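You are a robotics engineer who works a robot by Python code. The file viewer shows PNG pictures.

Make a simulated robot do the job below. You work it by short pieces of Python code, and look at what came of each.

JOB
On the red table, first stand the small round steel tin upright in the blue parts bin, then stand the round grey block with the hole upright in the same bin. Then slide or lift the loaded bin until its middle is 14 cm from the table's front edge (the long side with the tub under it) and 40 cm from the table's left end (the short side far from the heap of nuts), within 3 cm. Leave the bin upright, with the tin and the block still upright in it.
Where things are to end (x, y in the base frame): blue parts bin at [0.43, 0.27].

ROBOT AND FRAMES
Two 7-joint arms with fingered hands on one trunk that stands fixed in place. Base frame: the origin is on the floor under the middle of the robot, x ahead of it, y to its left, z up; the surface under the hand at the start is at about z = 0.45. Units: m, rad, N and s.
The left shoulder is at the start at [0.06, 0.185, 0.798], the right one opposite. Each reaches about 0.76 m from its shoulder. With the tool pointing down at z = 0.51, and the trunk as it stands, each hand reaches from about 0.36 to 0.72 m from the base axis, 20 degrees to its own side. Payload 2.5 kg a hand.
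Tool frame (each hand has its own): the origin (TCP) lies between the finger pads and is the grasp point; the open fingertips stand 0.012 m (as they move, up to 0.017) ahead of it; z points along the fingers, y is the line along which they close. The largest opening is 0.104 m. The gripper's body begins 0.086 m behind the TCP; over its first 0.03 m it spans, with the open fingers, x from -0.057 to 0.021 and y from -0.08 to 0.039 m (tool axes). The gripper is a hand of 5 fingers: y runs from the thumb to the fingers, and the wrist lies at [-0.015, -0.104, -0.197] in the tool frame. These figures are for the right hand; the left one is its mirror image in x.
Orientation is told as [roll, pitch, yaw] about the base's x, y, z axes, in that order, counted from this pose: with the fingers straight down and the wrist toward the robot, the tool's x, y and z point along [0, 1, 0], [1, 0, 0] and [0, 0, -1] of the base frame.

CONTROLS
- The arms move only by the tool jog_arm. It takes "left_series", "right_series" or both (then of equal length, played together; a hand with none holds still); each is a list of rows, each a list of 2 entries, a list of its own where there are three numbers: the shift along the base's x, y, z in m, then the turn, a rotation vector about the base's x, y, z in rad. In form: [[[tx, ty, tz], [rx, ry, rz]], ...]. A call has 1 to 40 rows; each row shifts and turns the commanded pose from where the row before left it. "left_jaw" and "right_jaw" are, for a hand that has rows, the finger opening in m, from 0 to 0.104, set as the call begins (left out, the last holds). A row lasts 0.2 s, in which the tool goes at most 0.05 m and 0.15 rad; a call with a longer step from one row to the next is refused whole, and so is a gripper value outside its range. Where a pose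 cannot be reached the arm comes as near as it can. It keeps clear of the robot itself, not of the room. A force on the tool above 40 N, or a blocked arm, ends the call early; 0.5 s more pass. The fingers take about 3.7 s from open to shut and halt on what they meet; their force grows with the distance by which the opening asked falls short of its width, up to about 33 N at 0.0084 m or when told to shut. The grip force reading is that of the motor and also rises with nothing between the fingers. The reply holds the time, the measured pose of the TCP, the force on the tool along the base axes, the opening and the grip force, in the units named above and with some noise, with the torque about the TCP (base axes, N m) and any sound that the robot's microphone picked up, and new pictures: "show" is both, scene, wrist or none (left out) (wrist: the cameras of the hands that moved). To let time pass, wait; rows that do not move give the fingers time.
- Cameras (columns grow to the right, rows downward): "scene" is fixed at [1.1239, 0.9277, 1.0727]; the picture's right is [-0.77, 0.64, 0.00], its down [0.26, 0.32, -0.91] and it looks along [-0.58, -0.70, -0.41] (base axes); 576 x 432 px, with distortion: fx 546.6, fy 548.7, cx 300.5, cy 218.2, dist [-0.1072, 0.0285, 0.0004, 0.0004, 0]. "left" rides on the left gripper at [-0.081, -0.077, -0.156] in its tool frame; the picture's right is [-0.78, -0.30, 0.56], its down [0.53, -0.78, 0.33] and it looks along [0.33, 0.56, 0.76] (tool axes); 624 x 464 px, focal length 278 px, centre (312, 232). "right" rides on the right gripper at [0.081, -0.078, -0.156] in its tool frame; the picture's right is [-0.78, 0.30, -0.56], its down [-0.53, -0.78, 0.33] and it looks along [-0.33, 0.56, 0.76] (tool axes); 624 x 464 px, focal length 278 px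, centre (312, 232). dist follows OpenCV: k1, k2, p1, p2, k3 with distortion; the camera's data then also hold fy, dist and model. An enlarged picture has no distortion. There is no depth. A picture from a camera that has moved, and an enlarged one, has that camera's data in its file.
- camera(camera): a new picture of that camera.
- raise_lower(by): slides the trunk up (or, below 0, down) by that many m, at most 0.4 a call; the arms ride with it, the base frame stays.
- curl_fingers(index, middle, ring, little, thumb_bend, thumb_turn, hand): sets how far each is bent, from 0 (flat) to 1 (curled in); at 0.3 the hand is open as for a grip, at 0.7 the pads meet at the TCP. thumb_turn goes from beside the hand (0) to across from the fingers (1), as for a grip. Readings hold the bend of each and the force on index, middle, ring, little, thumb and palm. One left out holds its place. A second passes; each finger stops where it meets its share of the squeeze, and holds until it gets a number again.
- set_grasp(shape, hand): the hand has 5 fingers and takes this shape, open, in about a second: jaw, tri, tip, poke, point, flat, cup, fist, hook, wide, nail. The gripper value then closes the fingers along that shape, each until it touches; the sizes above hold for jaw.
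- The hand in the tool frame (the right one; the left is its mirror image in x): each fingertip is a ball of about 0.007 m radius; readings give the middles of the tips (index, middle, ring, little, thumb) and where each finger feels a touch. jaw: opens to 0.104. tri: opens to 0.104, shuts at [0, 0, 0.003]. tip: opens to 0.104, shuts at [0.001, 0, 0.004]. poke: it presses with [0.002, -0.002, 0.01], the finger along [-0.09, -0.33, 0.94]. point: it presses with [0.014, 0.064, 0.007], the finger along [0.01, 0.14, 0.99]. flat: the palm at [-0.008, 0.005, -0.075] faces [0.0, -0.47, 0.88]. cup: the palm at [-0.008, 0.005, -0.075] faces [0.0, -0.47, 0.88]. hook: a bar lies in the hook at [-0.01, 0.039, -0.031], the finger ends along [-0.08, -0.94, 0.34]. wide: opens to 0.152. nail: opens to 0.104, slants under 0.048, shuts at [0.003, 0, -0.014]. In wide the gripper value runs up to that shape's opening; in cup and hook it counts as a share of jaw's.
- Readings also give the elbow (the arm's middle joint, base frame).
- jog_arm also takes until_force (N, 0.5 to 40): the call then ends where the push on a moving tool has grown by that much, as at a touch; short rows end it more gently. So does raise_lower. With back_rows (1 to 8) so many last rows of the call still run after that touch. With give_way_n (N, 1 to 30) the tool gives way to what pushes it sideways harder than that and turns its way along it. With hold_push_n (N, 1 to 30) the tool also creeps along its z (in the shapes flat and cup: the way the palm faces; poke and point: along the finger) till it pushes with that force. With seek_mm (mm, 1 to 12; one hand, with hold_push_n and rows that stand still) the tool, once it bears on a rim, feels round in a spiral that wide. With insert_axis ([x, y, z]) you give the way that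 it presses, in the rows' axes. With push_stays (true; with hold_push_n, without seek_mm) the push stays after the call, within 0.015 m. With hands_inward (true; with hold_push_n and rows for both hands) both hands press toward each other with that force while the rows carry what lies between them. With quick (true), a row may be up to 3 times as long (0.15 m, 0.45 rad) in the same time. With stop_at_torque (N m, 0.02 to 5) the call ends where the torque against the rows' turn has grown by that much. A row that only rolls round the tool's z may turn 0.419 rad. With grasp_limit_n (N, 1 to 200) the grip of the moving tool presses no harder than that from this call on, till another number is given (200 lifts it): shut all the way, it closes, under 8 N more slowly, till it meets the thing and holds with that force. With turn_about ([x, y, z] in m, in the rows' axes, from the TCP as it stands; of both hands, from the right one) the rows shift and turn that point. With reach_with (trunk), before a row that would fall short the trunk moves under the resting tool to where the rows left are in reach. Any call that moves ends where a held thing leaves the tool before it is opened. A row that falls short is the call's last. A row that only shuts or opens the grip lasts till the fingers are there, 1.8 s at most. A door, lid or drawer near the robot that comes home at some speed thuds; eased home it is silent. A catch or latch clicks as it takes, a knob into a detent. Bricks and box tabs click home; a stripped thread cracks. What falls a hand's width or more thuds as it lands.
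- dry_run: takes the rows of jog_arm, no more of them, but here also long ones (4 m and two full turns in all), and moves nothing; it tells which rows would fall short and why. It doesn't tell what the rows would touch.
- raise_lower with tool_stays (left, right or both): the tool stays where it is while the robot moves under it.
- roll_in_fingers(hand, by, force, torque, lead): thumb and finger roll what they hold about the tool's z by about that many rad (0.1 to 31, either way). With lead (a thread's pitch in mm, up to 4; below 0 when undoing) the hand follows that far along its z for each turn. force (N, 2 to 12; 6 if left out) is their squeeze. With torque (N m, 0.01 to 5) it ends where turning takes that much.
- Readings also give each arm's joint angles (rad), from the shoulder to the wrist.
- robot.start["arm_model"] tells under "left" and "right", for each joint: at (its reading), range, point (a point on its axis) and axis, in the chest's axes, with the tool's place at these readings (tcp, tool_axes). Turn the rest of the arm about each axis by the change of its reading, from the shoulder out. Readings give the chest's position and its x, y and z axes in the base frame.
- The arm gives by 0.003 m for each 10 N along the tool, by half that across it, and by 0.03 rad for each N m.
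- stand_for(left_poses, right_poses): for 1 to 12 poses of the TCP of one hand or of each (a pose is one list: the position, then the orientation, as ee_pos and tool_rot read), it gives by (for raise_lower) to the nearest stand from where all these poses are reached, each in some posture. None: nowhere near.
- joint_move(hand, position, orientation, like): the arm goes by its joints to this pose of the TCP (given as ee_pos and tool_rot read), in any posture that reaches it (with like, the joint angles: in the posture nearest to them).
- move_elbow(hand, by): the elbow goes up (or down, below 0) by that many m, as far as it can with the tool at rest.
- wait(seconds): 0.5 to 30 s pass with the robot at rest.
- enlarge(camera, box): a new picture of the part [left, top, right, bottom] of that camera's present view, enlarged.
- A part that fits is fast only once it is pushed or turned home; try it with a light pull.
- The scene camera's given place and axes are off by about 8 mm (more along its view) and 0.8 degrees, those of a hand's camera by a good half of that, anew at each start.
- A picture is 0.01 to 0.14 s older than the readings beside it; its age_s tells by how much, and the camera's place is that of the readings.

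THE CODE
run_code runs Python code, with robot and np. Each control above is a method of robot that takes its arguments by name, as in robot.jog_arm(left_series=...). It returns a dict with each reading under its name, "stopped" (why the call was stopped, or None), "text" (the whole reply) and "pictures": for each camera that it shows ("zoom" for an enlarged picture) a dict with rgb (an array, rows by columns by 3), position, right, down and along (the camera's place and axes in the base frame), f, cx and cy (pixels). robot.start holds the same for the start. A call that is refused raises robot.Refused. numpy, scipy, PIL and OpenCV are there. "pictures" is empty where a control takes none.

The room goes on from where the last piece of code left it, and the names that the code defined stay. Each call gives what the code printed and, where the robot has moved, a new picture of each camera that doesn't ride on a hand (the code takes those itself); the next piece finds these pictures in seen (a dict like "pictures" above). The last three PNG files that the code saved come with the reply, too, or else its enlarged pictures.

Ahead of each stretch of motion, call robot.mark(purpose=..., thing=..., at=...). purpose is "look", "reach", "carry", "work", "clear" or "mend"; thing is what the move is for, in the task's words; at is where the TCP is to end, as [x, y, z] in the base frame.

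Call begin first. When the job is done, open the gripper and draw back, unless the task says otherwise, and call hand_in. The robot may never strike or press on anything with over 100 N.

Request:
begin()

```text
The code runs in /workdir/runs/start0.
time_s: 0.0
left_ee_pos: [0.3835, 0.3509, 0.7658]
left_tool_rot: [0.0, 0.002, -0.001]
left_wrist_force: [-0.5, 0.7, -0.5]
left_moment: [0.0, 0.02, 0.01]
left_grip_width: 0.1034
left_gripper_force: 0.0
left_shape: jaw
left_bend: [0.3, 0.3, 0.3, 0.3, 0.3, 0.97]
left_finger forces: [0.0, 0.0, 0.0, 0.0, 0.1, 0.0]
left_fingertips: [[-0.0057, 0.0581, 0.0029], [0.0107, 0.0588, 0.0043], [0.0283, 0.0603, 0.0003], [0.0425, 0.0562, -0.0182], [0.0003, -0.0589, 0.0015]]
left_joint angles: [0.234, 1.655, 0.361, 1.958, 1.621, -1.494, 0.417]
left_elbow: [0.0711, 0.4534, 0.8308]
right_ee_pos: [0.5288, -0.0471, 0.6551]
right_tool_rot: [0.001, 0.0, 0.0]
right_wrist_force: [0.0, 0.2, 0.4]
right_moment: [-0.03, 0.02, -0.03]
right_grip_width: 0.1038
right_gripper_force: 0.0
right_shape: jaw
right_bend: [0.3, 0.3, 0.3, 0.3, 0.3, 0.97]
right_finger forces: [0.0, 0.0, 0.0, 0.0, 0.0, 0.0]
right_fingertips: [[0.0064, 0.0578, 0.003], [-0.0109, 0.0585, 0.0034], [-0.0281, 0.0593, 0.0004], [-0.0432, 0.0571, -0.0191], [-0.0002, -0.0594, 0.0017]]
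right_joint angles: [1.538, 0.464, -1.326, 1.651, -2.175, 1.531, -2.019]
right_elbow: [0.3116, -0.2889, 0.7952]
trunk travel left (down, up): [-0.193, 0.747]
chest position: [0.0003, 0.0002, 0.7989]
chest axes: [[1.0, -0.0002, 0.0], [0.0002, 1.0, 0.0], [0.0, 0.0, 1.0]]
at 0 s; pictures: scene
```

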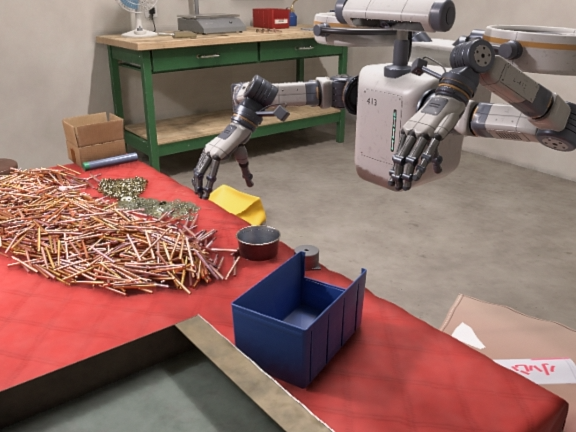

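```python
from PIL import Image
import json
def save(p,name,scale=1):
    im=Image.fromarray(np.asarray(p['rgb']).astype('uint8'))
    if scale!=1: im=im.resize((int(im.width*scale),int(im.height*scale)),Image.LANCZOS)
    im.save(name)
print(robot.start.keys())
print(robot.start['arm_model'])
P={}
for c in ['scene','left','right']:
    r=robot.camera(camera=c)
    P[c]=r['pictures'][c]
    print(c,{k:v for k,v in P[c].items() if k!='rgb'})
    save(P[c],c+'0.png',2)
```

```text
dict_keys(['stopped', 'text', 'time_s', 'left_ee_pos', 'left_tool_rot', 'left_wrist_force', 'left_moment', 'left_grip_width', 'left_gripper_force', 'left_shape', 'left_bend', 'left_finger forces', 'left_fingertips', 'left_joint angles', 'left_elbow', 'right_ee_pos', 'right_tool_rot', 'right_wrist_force', 'right_moment', 'right_grip_width', 'right_gripper_force', 'right_shape', 'right_bend', 'right_finger forces', 'right_fingertips', 'right_joint angles', 'right_elbow', 'trunk travel left (down, up)', 'chest position', 'chest axes', 'pictures', 'arm_model'])
{'left': {'at': [0.23318, 1.65387, 0.36128, 1.95826, 1.62141, -1.49383, 0.41783], 'range': [[-1.15192, 2.96706], [-0.40143, 2.56563], [-2.56563, 2.56563], [0.03491, 2.51327], [-2.86234, 2.86234], [-2.00713, 2.00713], [-3.00197, 3.00197]], 'point': [[0.06, 0.1262, 0.0], [0.06, 0.185, 0.0], [0.0584, 0.2657, 0.0065], [0.0714, 0.4535, 0.033], [0.1417, 0.4381, 0.0792], [0.2787, 0.3668, 0.1653], [0.3118, 0.3668, 0.1214]], 'axis': [[0.0, -1.0, 0.0], [0.973, 0.0, 0.231], [0.0192, -0.9965, -0.0808], [0.5593, 0.0777, -0.8253], [-0.7745, 0.4037, -0.4869], [-0.3232, -0.9144, -0.2439], [-0.6017, -0.0003, 0.7987]], 'slides': [False, False, False, False, False, False, False], 'tcp': [0.3831, 0.3518, -0.032], 'tool_axes': [[-0.0009, 1.0, -0.0003], [1.0, 0.0009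, -0.0002], [-0.0002, -0.0003, -1.0]]}, 'right': {'at': [1.53711, 0.46496, -1.32697, 1.65073, -2.17398, 1.53048, -2.01882], 'range': [[-1.15192, 2.96706], [-0.40143, 2.56563], [-2.56563, 2.56563], [0.03491, 2.51327], [-2.86234, 2.86234], [-2.00713, 2.00713], [-3.00197, 3.00197]], 'point': [[0.06, -0.1262, 0.0], [0.06, -0.185, 0.0], [0.1324, -0.2213, -0.0024], [0.3101, -0.2887, -0.0036], [0.3594, -0.2214, 0.0151], [0.4248, -0.0622, 0.0555], [0.4579, -0.0622, 0.0116]], 'axis': [[0.0, -1.0, 0.0], [-0.0338, 0.0, -0.9994], [0.8933, -0.4484, -0.0302], [-0.0755, -0.2159, 0.9735], [0.3702, 0.9004, 0.2284], [-0.7196, 0.4335, -0.5424], [0.6019, -0.0002, -0.7986]], 'slides': [False, False, False, False, False, False, False], 'tcp': [0.5293, -0.0472, -0.1417], 'tool_axes': [[0.0004, 1.0, 0.0001], [1.0, -0.0004, 0.0], [0.0, 0.0001, -1.0]]}}
scene {'position': array([1.1239, 0.9277, 1.0727]), 'right': array([-0.768 ,  0.6405,  0.    ]), 'down': array([ 0.263 ,  0.3154, -0.9118]), 'along': array([-0.584 , -0.7002, -0.4106]), 'f': 546.6, 'cx': 300.5, 'cy': 218.2, 'fy': 548.7, 'dist': array([-0.1072,  0.0285,  0.0004,  0.0004,  0.    ]), 'model': 'radial', 'age_s': 0.029}
left {'position': array([0.3055, 0.2719, 0.922 ]), 'right': array([-0.2978, -0.7761, -0.5559]), 'down': array([-0.7768,  0.5355, -0.3313]), 'along': array([ 0.5547,  0.3332, -0.7624]), 'f': 277.5, 'cx': 312.0, 'cy': 232.0, 'age_s': 0.04}
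right {'position': array([0.4518, 0.0332, 0.8123]), 'right': array([ 0.2964, -0.7754,  0.5576]), 'down': array([-0.7766, -0.5355, -0.3318]), 'along': array([ 0.5558, -0.3347, -0.7609]), 'f': 277.5, 'cx': 312.0, 'cy': 232.0, 'age_s': 0.053}
at 0 s; pictures: scene0.png, left0.png, right0.png
```

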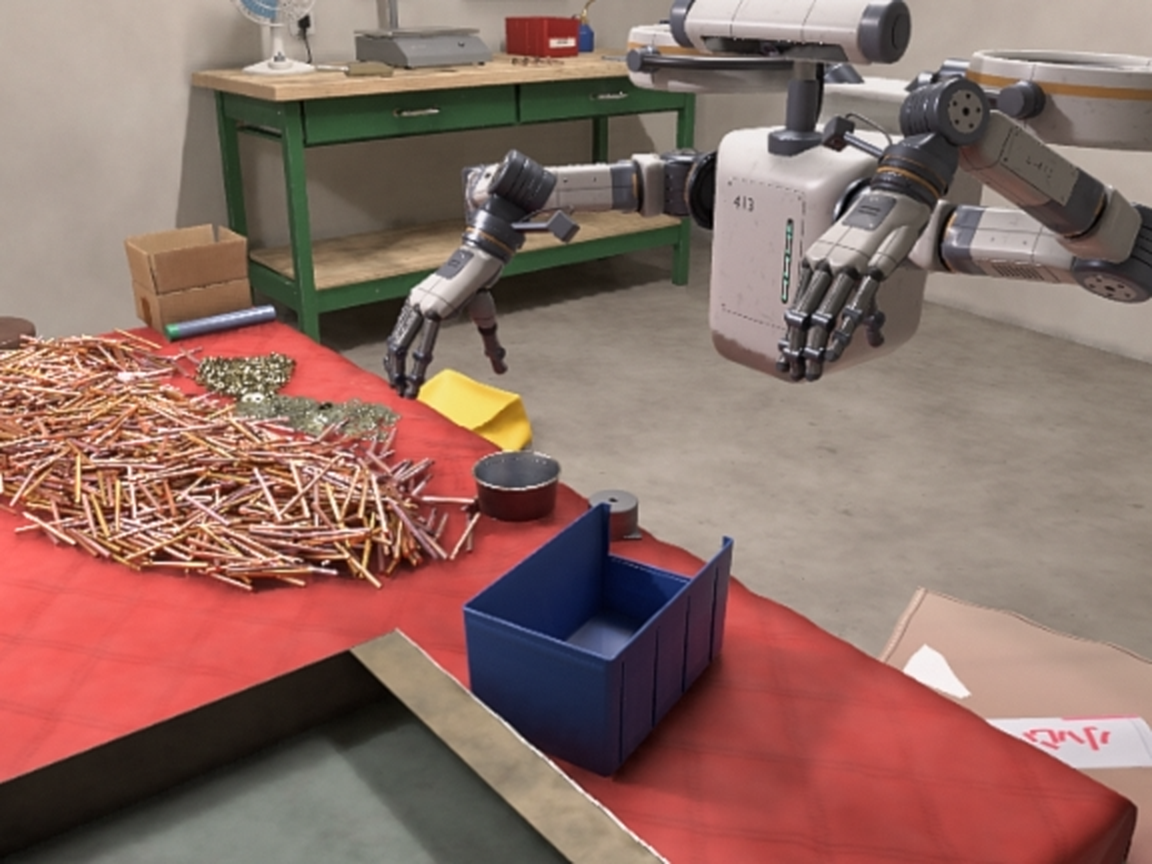

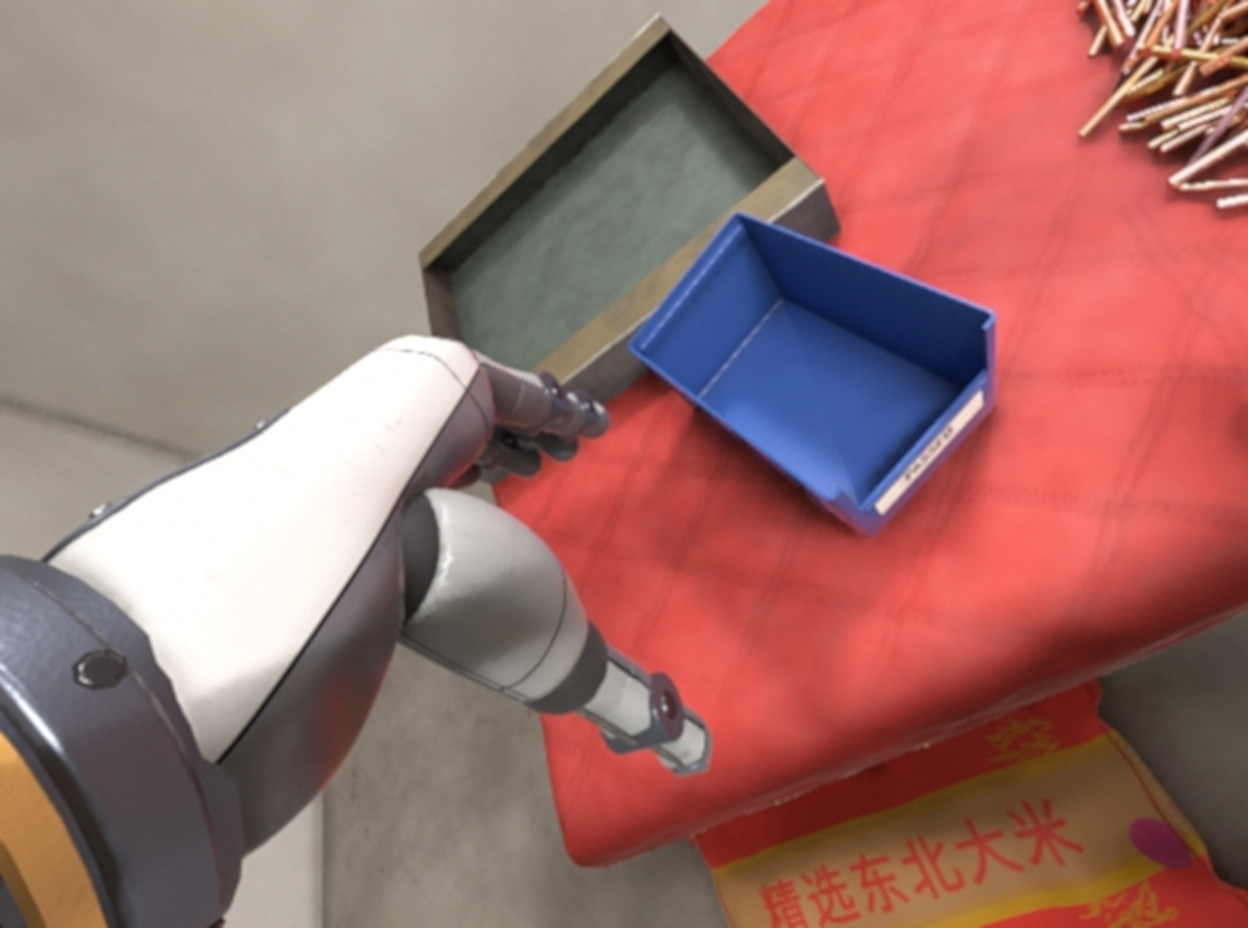

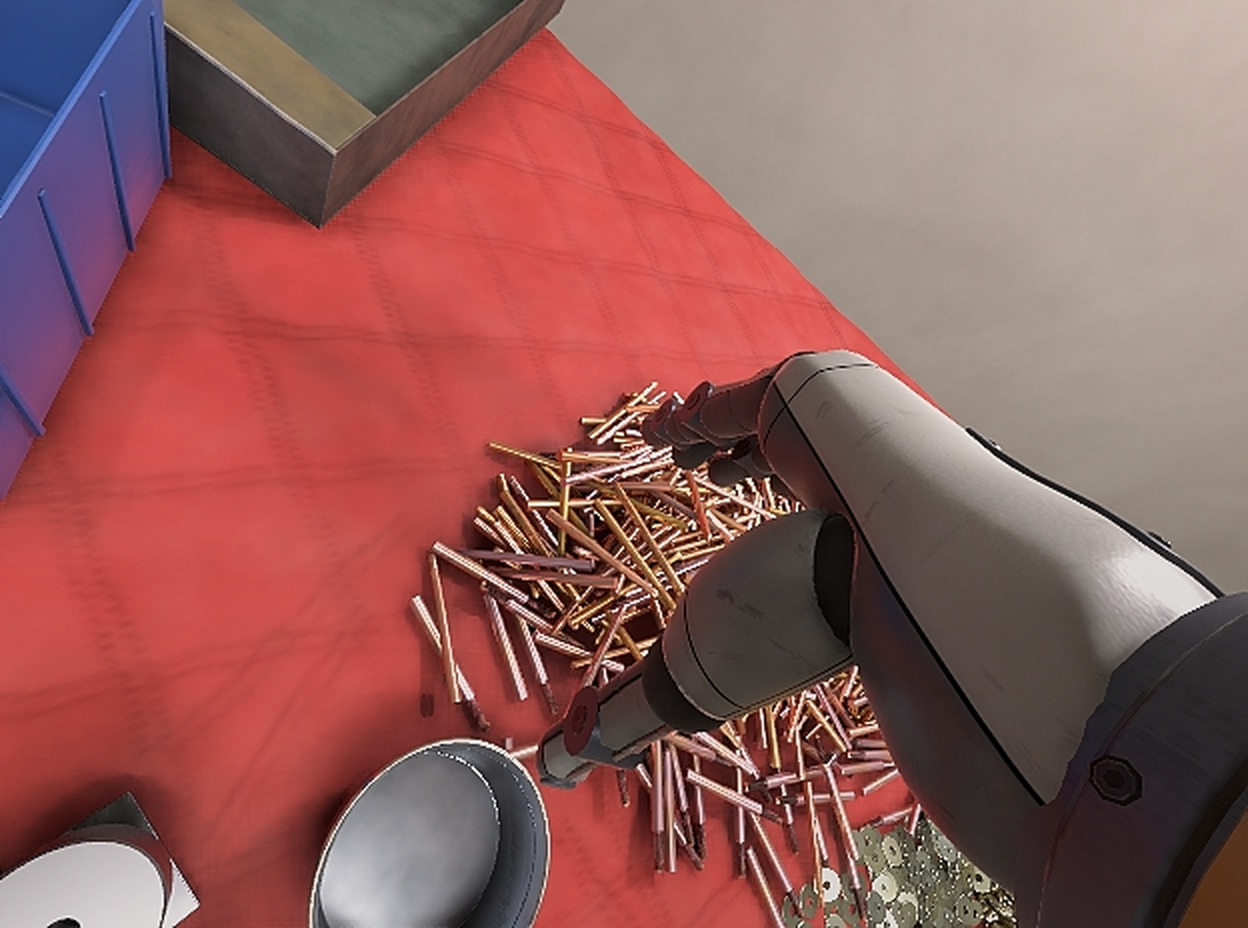

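```python
Z={}
for n,b in [('tin',[225,205,335,287]),('bin',[215,235,395,400]),('blk',[282,232,336,276])]:
    r=robot.enlarge(camera='scene',box=b)
    Z[n]=r['pictures']['zoom']
    print(n,Z[n]['rgb'].shape,{k:v for k,v in Z[n].items() if k!='rgb'})
    save(Z[n],'z'+n+'.png',2)
```

```text
tin (435, 576, 3) {'position': array([1.1239, 0.9277, 1.0727]), 'right': array([-0.768 ,  0.6405,  0.    ]), 'down': array([ 0.263 ,  0.3154, -0.9118]), 'along': array([-0.584 , -0.7002, -0.4106]), 'f': 2852.8, 'cx': 395.3, 'cy': 72.5, 'age_s': 0.029}
bin (435, 576, 3) {'position': array([1.1239, 0.9277, 1.0727]), 'right': array([-0.768 ,  0.6405,  0.    ]), 'down': array([ 0.263 ,  0.3154, -0.9118]), 'along': array([-0.584 , -0.7002, -0.4106]), 'f': 1424.4, 'cx': 276.1, 'cy': -43.7, 'age_s': 0.029}
blk (435, 576, 3) {'position': array([1.1239, 0.9277, 1.0727]), 'right': array([-0.768 ,  0.6405,  0.    ]), 'down': array([ 0.263 ,  0.3154, -0.9118]), 'along': array([-0.584 , -0.7002, -0.4106]), 'f': 5408.2, 'cx': 203.4, 'cy': -135.9, 'age_s': 0.029}
at 0 s; pictures: ztin.png, zbin.png, zblk.png
```

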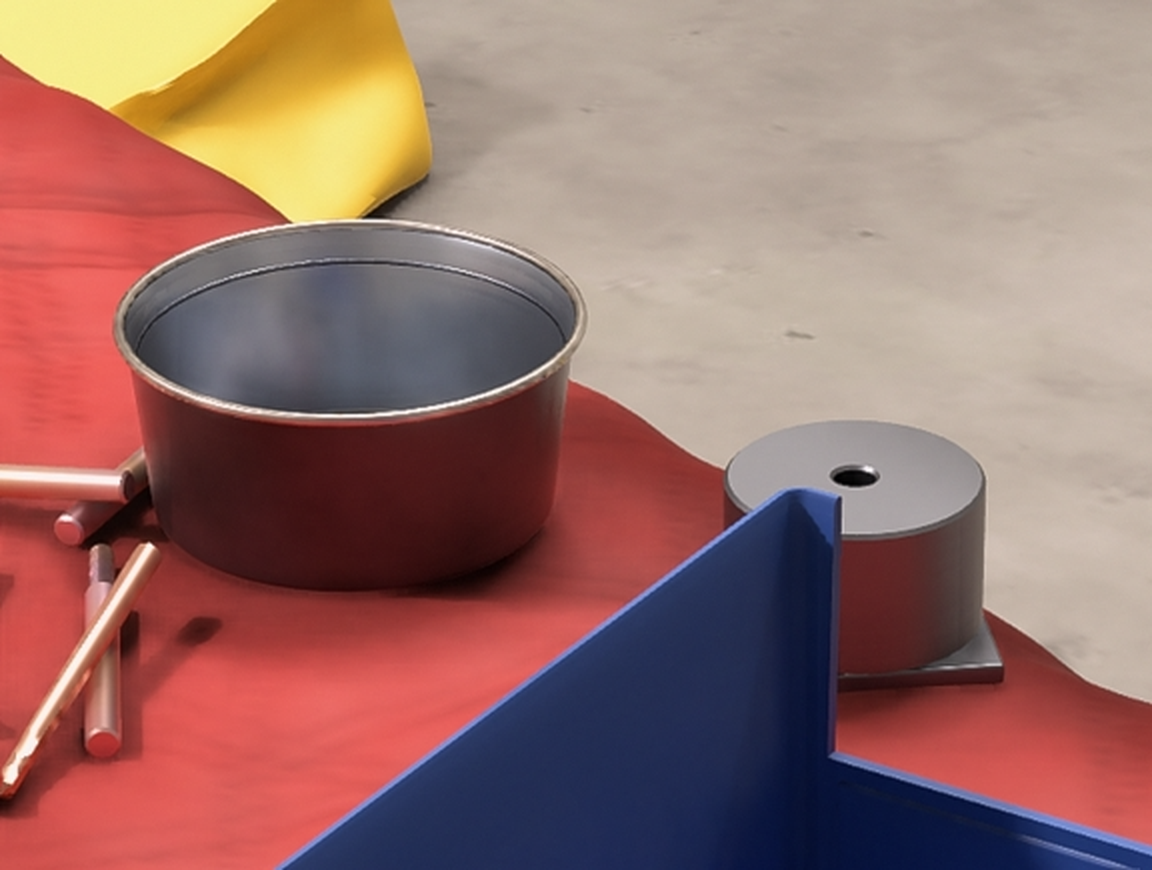

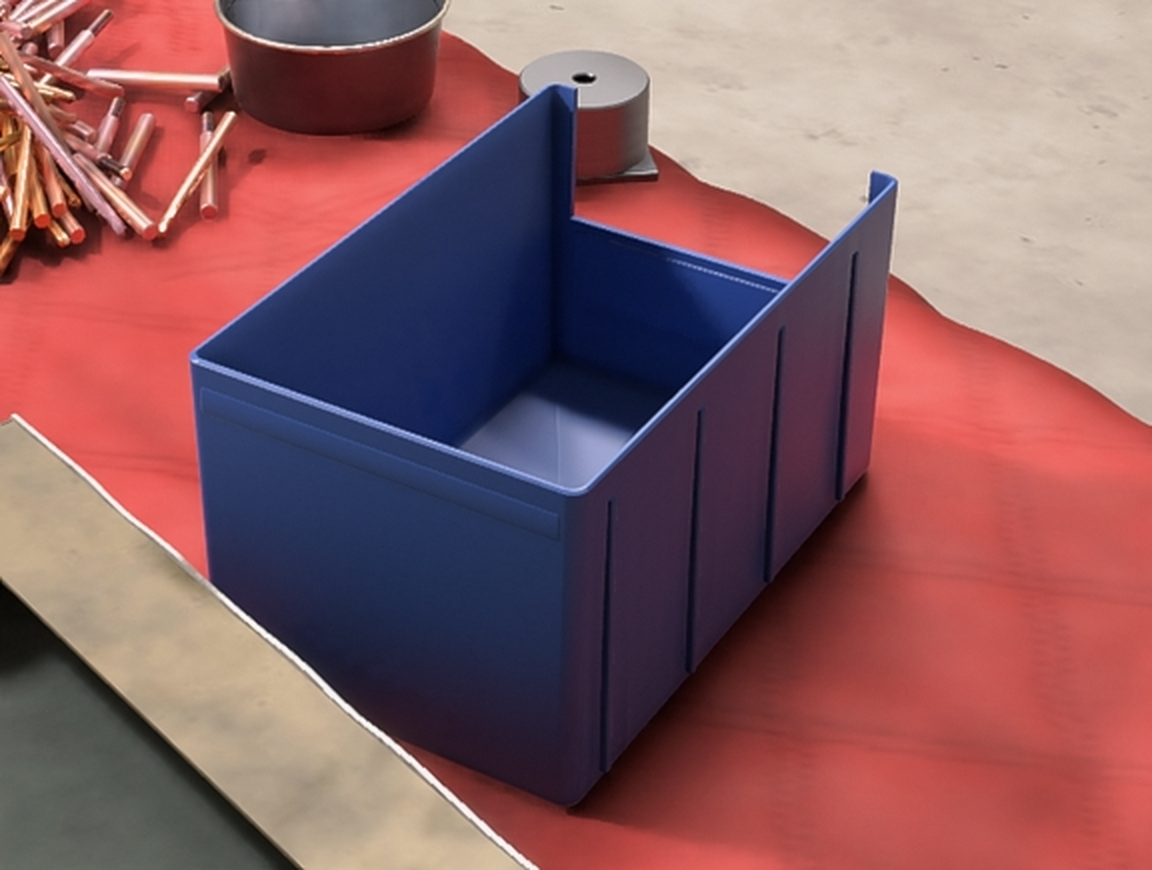

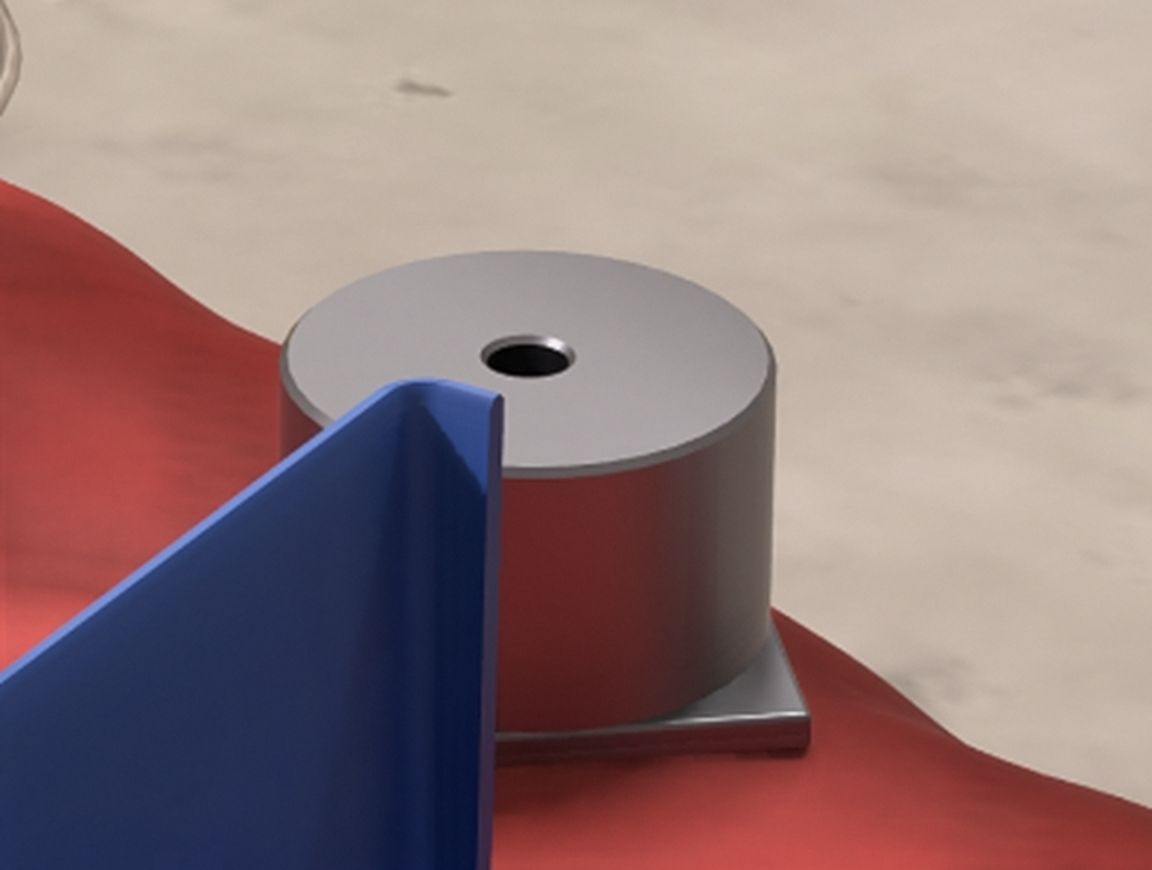

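```python
import cv2
def ray(p,u,v):
    f=p['f'];fy=p.get('fy',f)
    if 'dist' in p:
        K=np.array([[f,0,p['cx']],[0,fy,p['cy']],[0,0,1]])
        x,y=cv2.undistortPoints(np.array([[[u,v]]],float),K,np.array(p['dist']))[0,0]
    else: x,y=(u-p['cx'])/f,(v-p['cy'])/fy
    d=np.array(p['along'])+x*np.array(p['right'])+y*np.array(p['down'])
    return np.array(p['position']),d/np.linalg.norm(d)
def onz(p,u,v,z):
    o,d=ray(p,u,v); return o+d*(z-o[2])/d[2]
def tri(*rs):
    A=np.zeros((3,3));b=np.zeros(3)
    for o,d in rs:
        M=np.eye(3)-np.outer(d,d);A+=M;b+=M@o
    x=np.linalg.solve(A,b)
    return x,[float(np.linalg.norm(np.cross(x-o,d))) for o,d in rs]
def proj(p,X):
    X=np.atleast_2d(X)-np.array(p['position'])
    z=X@np.array(p['along']);x=X@np.array(p['right'])/z;y=X@np.array(p['down'])/z
    if 'dist' in p:
        k1,k2,p1,p2,k3=p['dist'];r2=x*x+y*y;s=1+k1*r2+k2*r2**2
        x,y=x*s+2*p1*x*y+p2*(r2+2*x*x),y*s+p1*(r2+2*y*y)+2*p2*x*y
    return np.c_[p['f']*x+p['cx'],p.get('fy',p['f'])*y+p['cy']]
np.set_printoptions(precision=4,suppress=True)
for n,c,b in [('lbin','left',[295,90,525,280]),('rtin','right',[130,340,300,464]),('rblk','right',[0,370,125,464])]:
    r=robot.enlarge(camera=c,box=b)
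    Z[n]=r['pictures']['zoom']
    print(n,Z[n]['rgb'].shape,{k:v for k,v in Z[n].items() if k!='rgb'})
    save(Z[n],'z'+n+'.png',2)
```

```text
lbin (464, 624, 3) {'position': array([0.3055, 0.2719, 0.922 ]), 'right': array([-0.2978, -0.7761, -0.5559]), 'down': array([-0.7768,  0.5355, -0.3313]), 'along': array([ 0.5547,  0.3332, -0.7624]), 'f': 677.6, 'cx': 72.7, 'cy': 346.8, 'age_s': 0.04}
rtin (464, 624, 3) {'position': array([0.4518, 0.0332, 0.8123]), 'right': array([ 0.2964, -0.7754,  0.5576]), 'down': array([-0.7766, -0.5355, -0.3318]), 'along': array([ 0.5558, -0.3347, -0.7609]), 'f': 1018.4, 'cx': 668.0, 'cy': -387.6, 'age_s': 0.053}
rblk (464, 624, 3) {'position': array([0.4518, 0.0332, 0.8123]), 'right': array([ 0.2964, -0.7754,  0.5576]), 'down': array([-0.7766, -0.5355, -0.3318]), 'along': array([ 0.5558, -0.3347, -0.7609]), 'f': 1369.6, 'cx': 1540.1, 'cy': -681.2, 'age_s': 0.053}
at 0 s; pictures: zlbin.png, zrtin.png, zrblk.png
```

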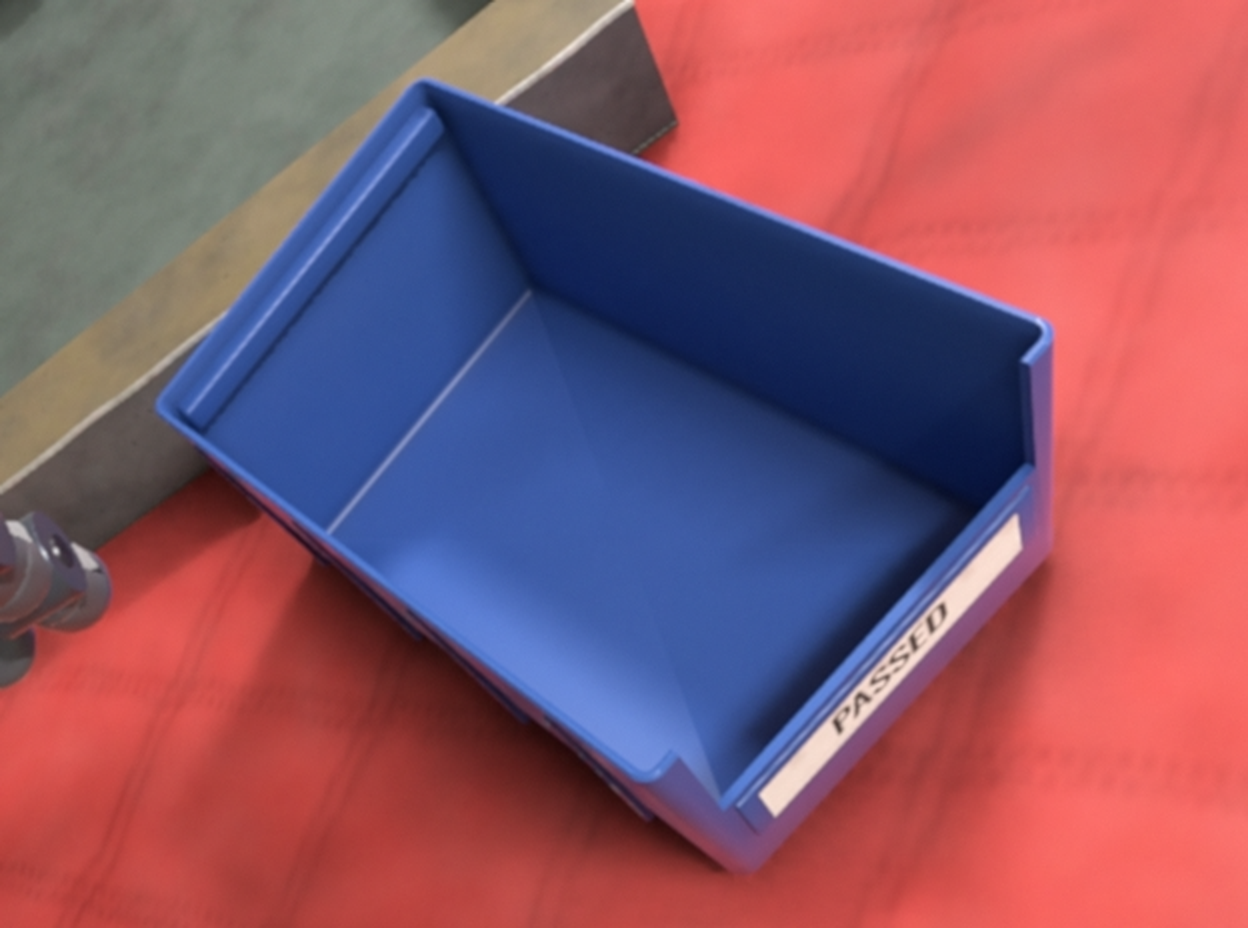

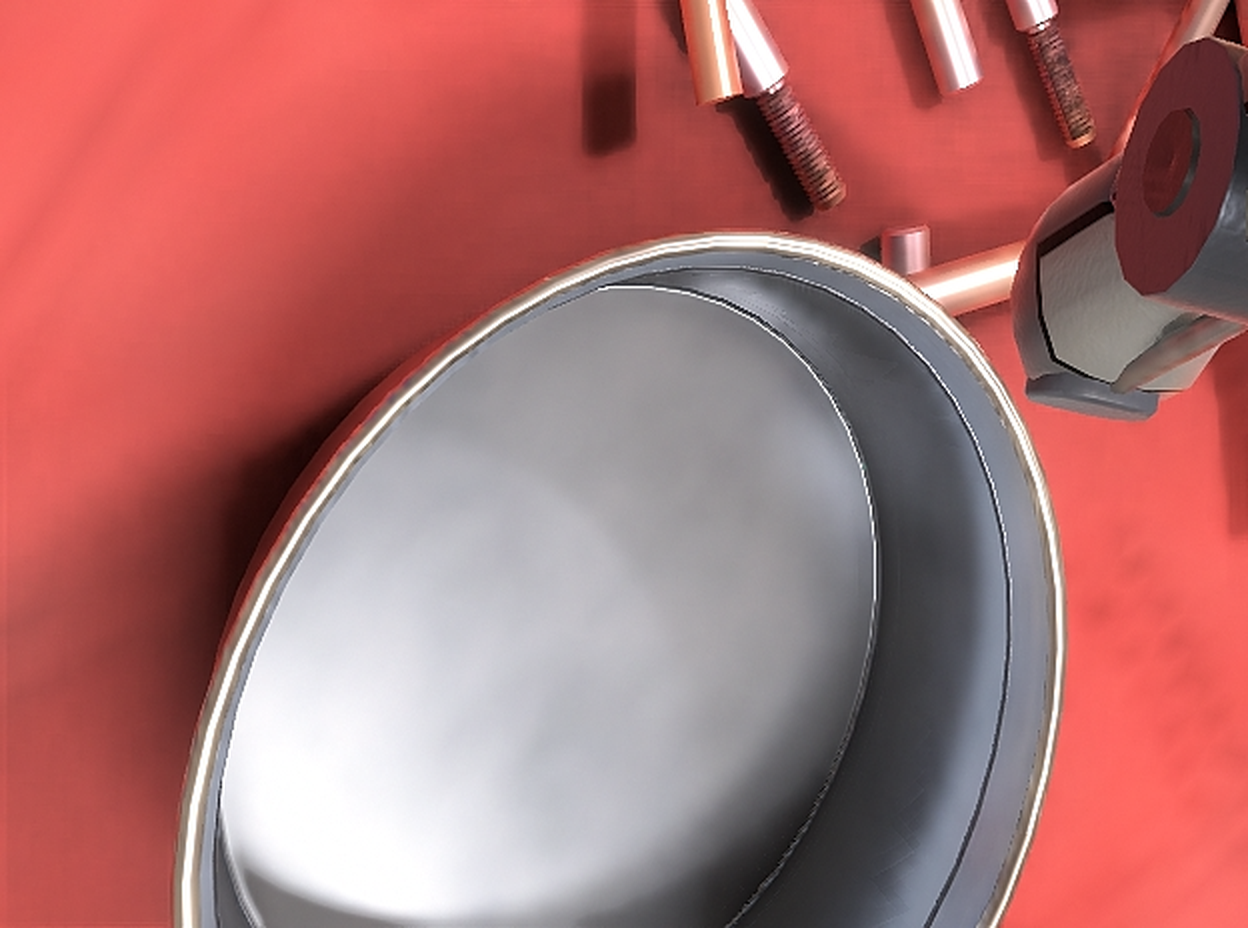

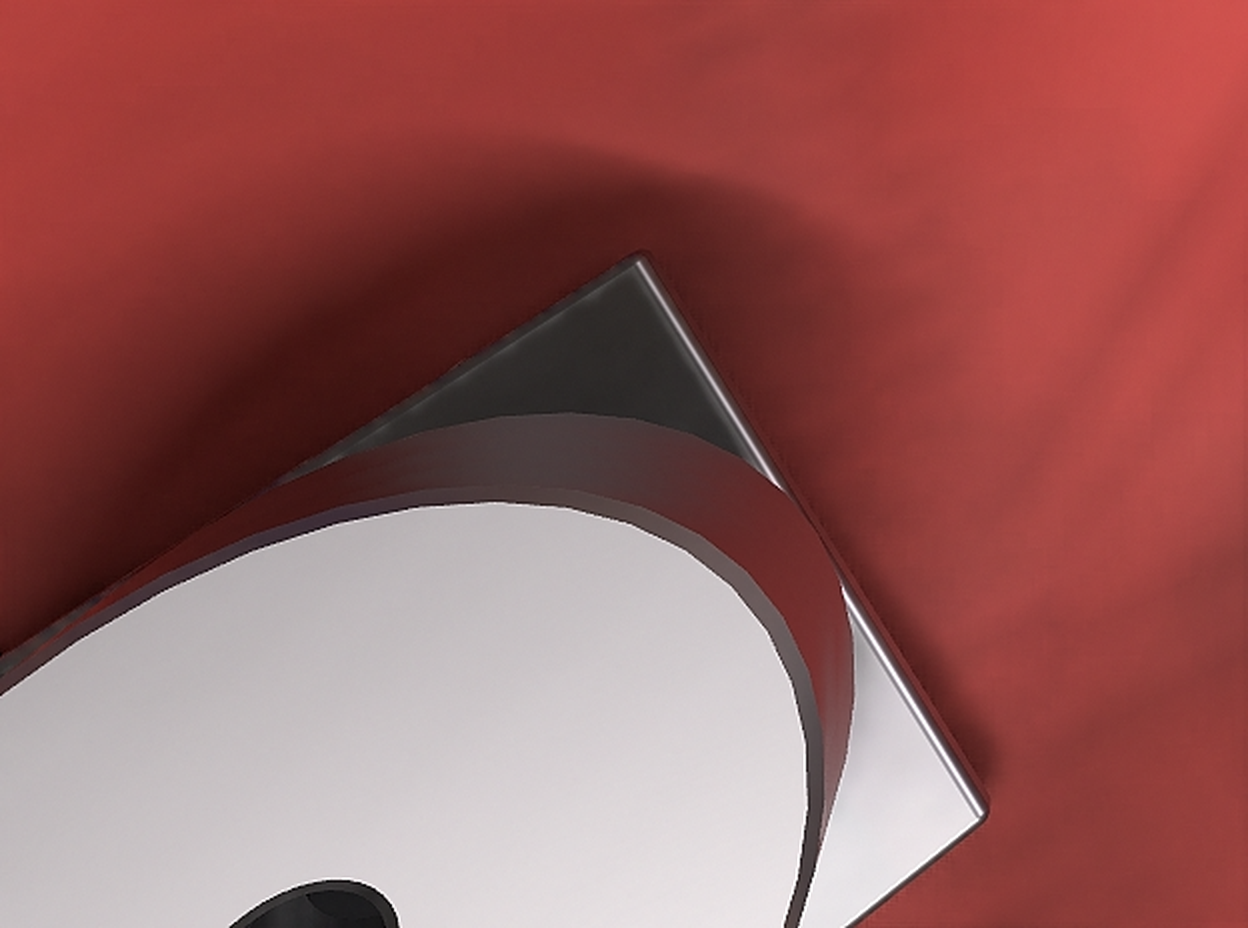

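```python
def R2(n,u,v): return ray(Z[n] if n in Z else P[n],u/2,v/2)
def O2(n,u,v,z): return onz(Z[n] if n in Z else P[n],u/2,v/2,z)
# bin top corners
pairs={'back-right(top)':((193,356),(421,79)),'back-left(top)':((579,496),(156,405)),'front-right(top)':((556,85),(1052,322)),'front-left(top)':((897,178),(651,781)),
'front-left(bottom)':((868,474),(745,872)),'notch right':((574,217),(1030,466))}
for k,(a,b) in pairs.items(): print(k,tri(R2('bin',*a),R2('lbin',*b)))
print('back-left bottom', O2('bin',572,808,0.45))
print('front-right bottom', O2('lbin',1053,555,0.45))
print('back-right bottom in', O2('lbin',532,288,0.453))
from scipy.optimize import least_squares
def circfit(obs,x0):
    def res(x):
        o=[]
        for n,pts in obs:
            for u,v in pts:
                q=O2(n,u,v,x[2]);o.append(np.hypot(*(q[:2]-x[:2]))-x[3])
        return o
    s=least_squares(res,x0);return s.x,s.fun
tinS=[(114,330),(588,315),(350,219),(350,424),(200,244),(500,240),(200,404),(500,397)]
tinR=[(174,900),(228,650),(330,463),(500,302),(750,231),(950,297),(1050,500),(1066,650),(1035,850)]
print(circfit([('tin',tinS),('rtin',tinR)],[0.45,0,0.5,0.045]))
blkS=[(279,360),(777,362),(525,250),(560,477),(700,443),(400,265),(680,272)]
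blkR=[(100,598),(300,510),(500,487),(700,533),(800,650),(824,780),(803,925)]
print(circfit([('blk',blkS),('rblk',blkR)],[0.4,0.1,0.5,0.025]))
print(tri(R2('blk',810,714),R2('rblk',642,255)))
for z in [0.45,0.455]:
    print(O2('rblk',642,255,z),O2('rblk',988,815,z),O2('blk',810,714,z),O2('blk',808,752,z))
```

```text
back-right(top) (array([0.7137, 0.2443, 0.5651]), [0.007554477970370363, 0.007554477970370339])
back-left(top) (array([0.6685, 0.3854, 0.5647]), [0.006157910679033326, 0.006157910679033337])
front-right(top) (array([0.4959, 0.1647, 0.5597]), [0.00946905317683618, 0.009469053176836174])
front-left(top) (array([0.4469, 0.3049, 0.557 ]), [0.00540288461491996, 0.0054028846149197845])
front-left(bottom) (array([0.4526, 0.3042, 0.4286]), [0.005137373478809125, 0.005137373478809115])
notch right (array([0.4931, 0.1748, 0.5019]), [0.007385047280582836, 0.007385047280582922])
back-left bottom [0.6714 0.3948 0.45  ]
front-right bottom [0.4919 0.1684 0.45  ]
back-right bottom in [0.7063 0.2442 0.453 ]
(array([ 0.416 , -0.1021,  0.4668,  0.0609]), array([-0.013 ,  0.0059, -0.0046, -0.0022, -0.0092,  0.0007, -0.0087,
        0.0034, -0.0031, -0.0021, -0.0001,  0.0022,  0.0045,  0.0082,
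        0.0063,  0.006 ,  0.0058]))
(array([0.3626, 0.0337, 0.4586, 0.0319]), array([-0.0042,  0.0013, -0.001 , -0.0022, -0.0009, -0.0023,  0.0012,
        0.0008,  0.0007,  0.0002,  0.001 ,  0.0014,  0.0017,  0.0023]))
(array([0.3821, 0.0639, 0.4261]), [0.03234360025086042, 0.03234360025086043])
[0.4103 0.043  0.45  ] [ 0.3799 -0.0088  0.45  ] [0.3814 0.1109 0.45  ] [0.3876 0.1174 0.45  ]
[0.4108 0.0429 0.455 ] [ 0.3809 -0.0082  0.455 ] [0.3874 0.1175 0.455 ] [0.3935 0.1239 0.455 ]
at 0 s; pictures: none, as the robot has not moved
```

```python
from scipy.spatial.transform import Rotation as Rot
from PIL import ImageDraw
R0=np.array([[0,1,0],[1,0,0],[0,0,-1]],float).T
def Rtool(rpy): return Rot.from_euler('xyz',rpy).as_matrix()@R0
def tips(r,h): return np.array(r[h+'_ee_pos'])+np.array(r[h+'_fingertips'])@Rtool(r[h+'_tool_rot']).T
def zoom(n,c,b,pts=None,s=2,rad=None):
    r=robot.enlarge(camera=c,box=b);Z[n]=r['pictures']['zoom']
    show(n,pts,s,rad)
def show(n,pts=None,s=2,rad=None,p=None):
    p=p or (Z[n] if n in Z else P[n])
    im=Image.fromarray(np.asarray(p['rgb']).astype('uint8'));im=im.resize((im.width*s,im.height*s),Image.LANCZOS)
    d=ImageDraw.Draw(im)
    if pts is not None:
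        for X,(u,v) in zip(np.atleast_2d(pts),proj(p,pts)*s):
            d.ellipse([u-2,v-2,u+2,v+2],fill=(0,255,0))
            if rad:
                q=rad*p['f']*s/((X-p['position'])@p['along']);d.ellipse([u-q,v-q,u+q,v+q],outline=(0,255,0))
    im.save('z'+n+'.png')
S=robot.start
T=np.r_[tips(S,'left'),tips(S,'right')]
zoom('rh','scene',[175,130,275,205],T,rad=0.007)
zoom('lh','scene',[370,125,470,200],T,rad=0.007)
zoom('rods','scene',[150,235,260,330])
```

```text
at 0 s; pictures: zrh.png, zlh.png, zrods.png
```

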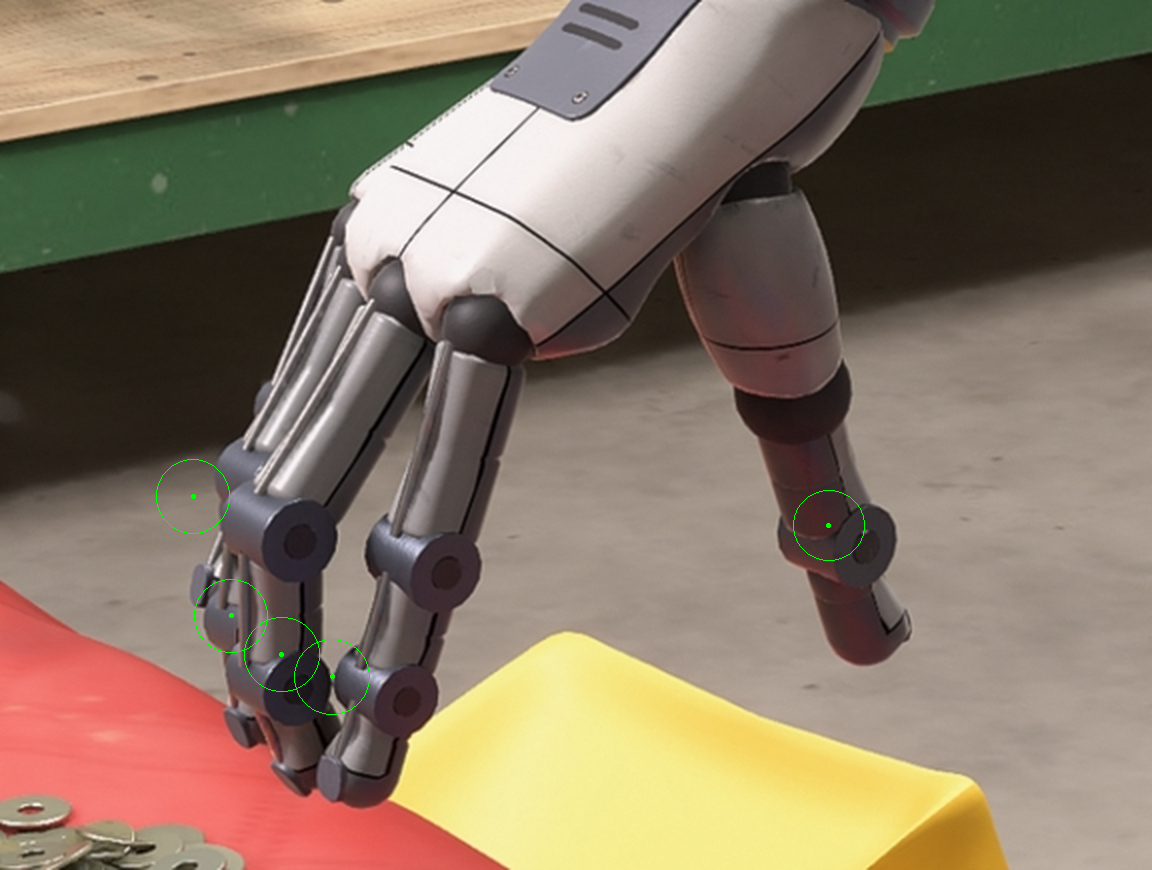

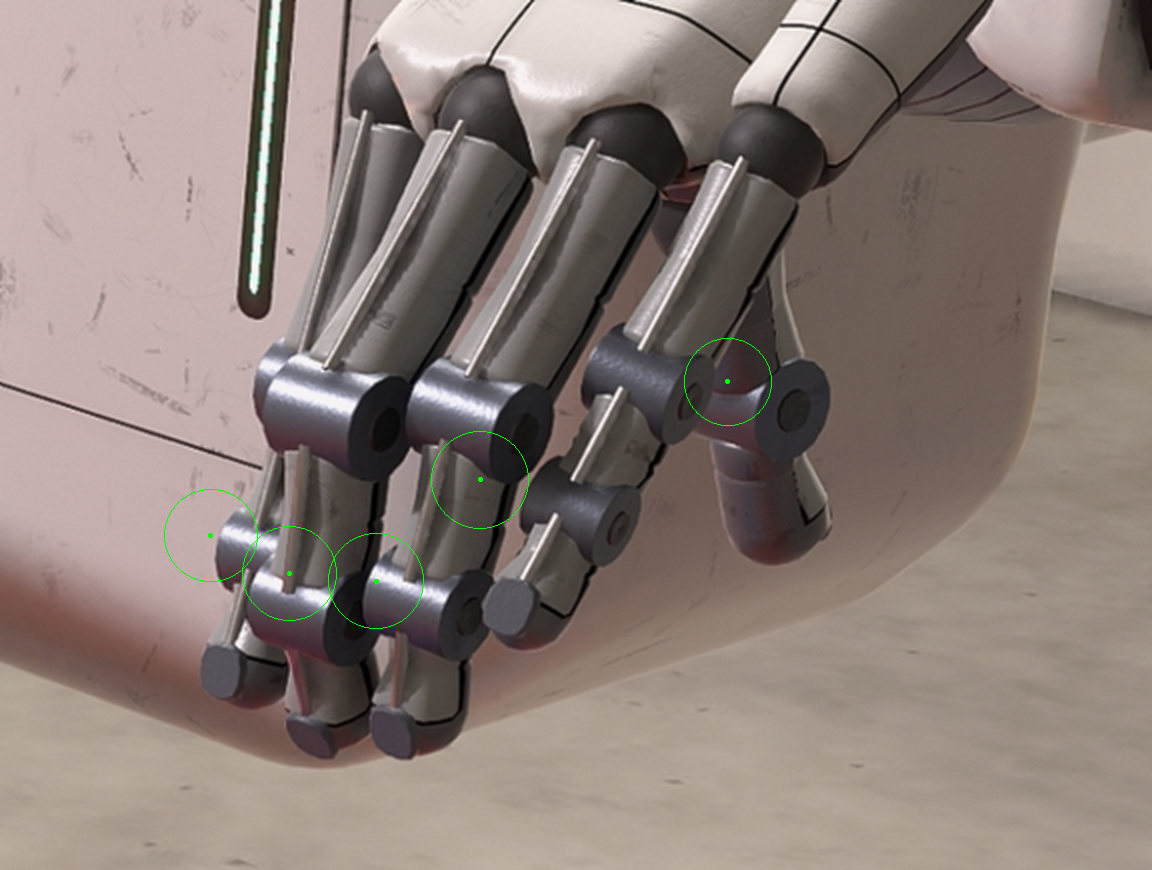

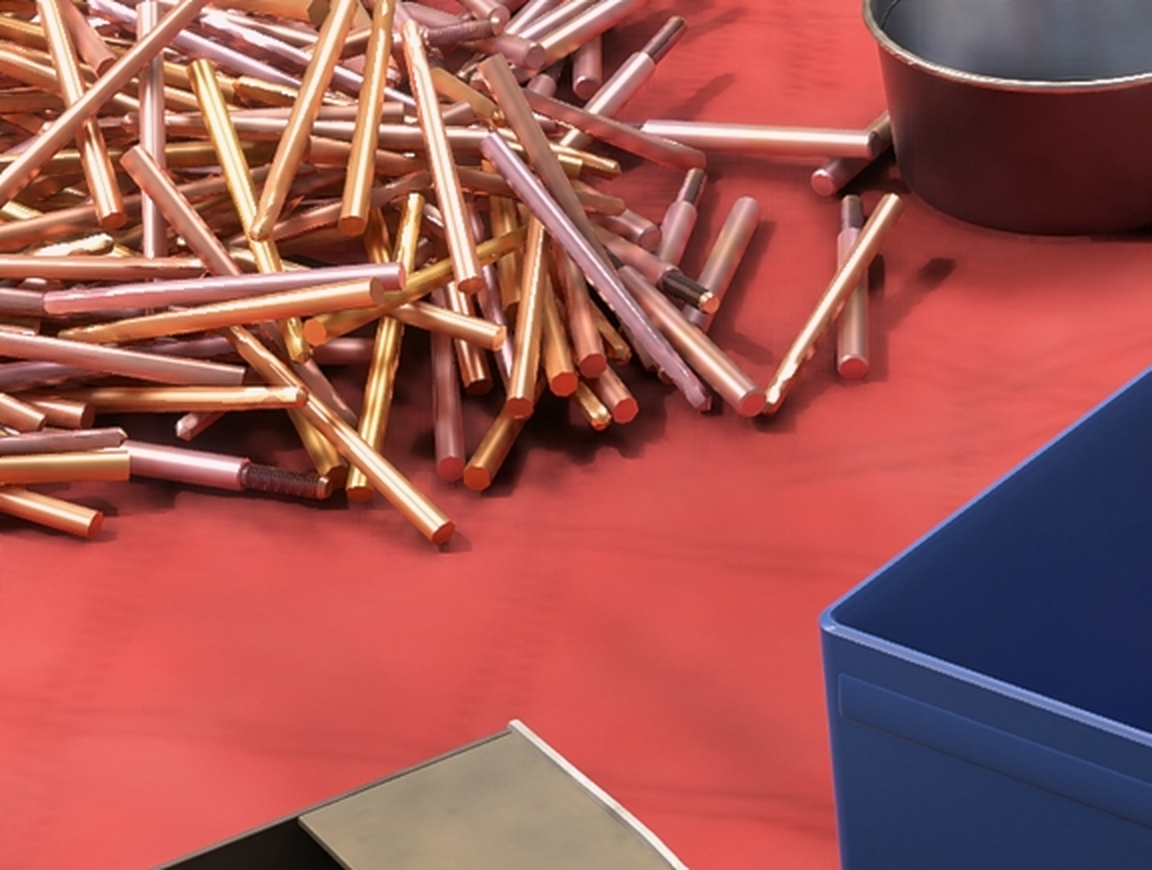

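```python
zoom('rrods','right',[190,180,400,400],T[5:],rad=0.007)
zoom('rtray','right',[0,0,290,250])
zoom('lrods','left',[500,0,624,120])
```

```text
at 0 s; pictures: zrrods.png, zrtray.png, zlrods.png
```

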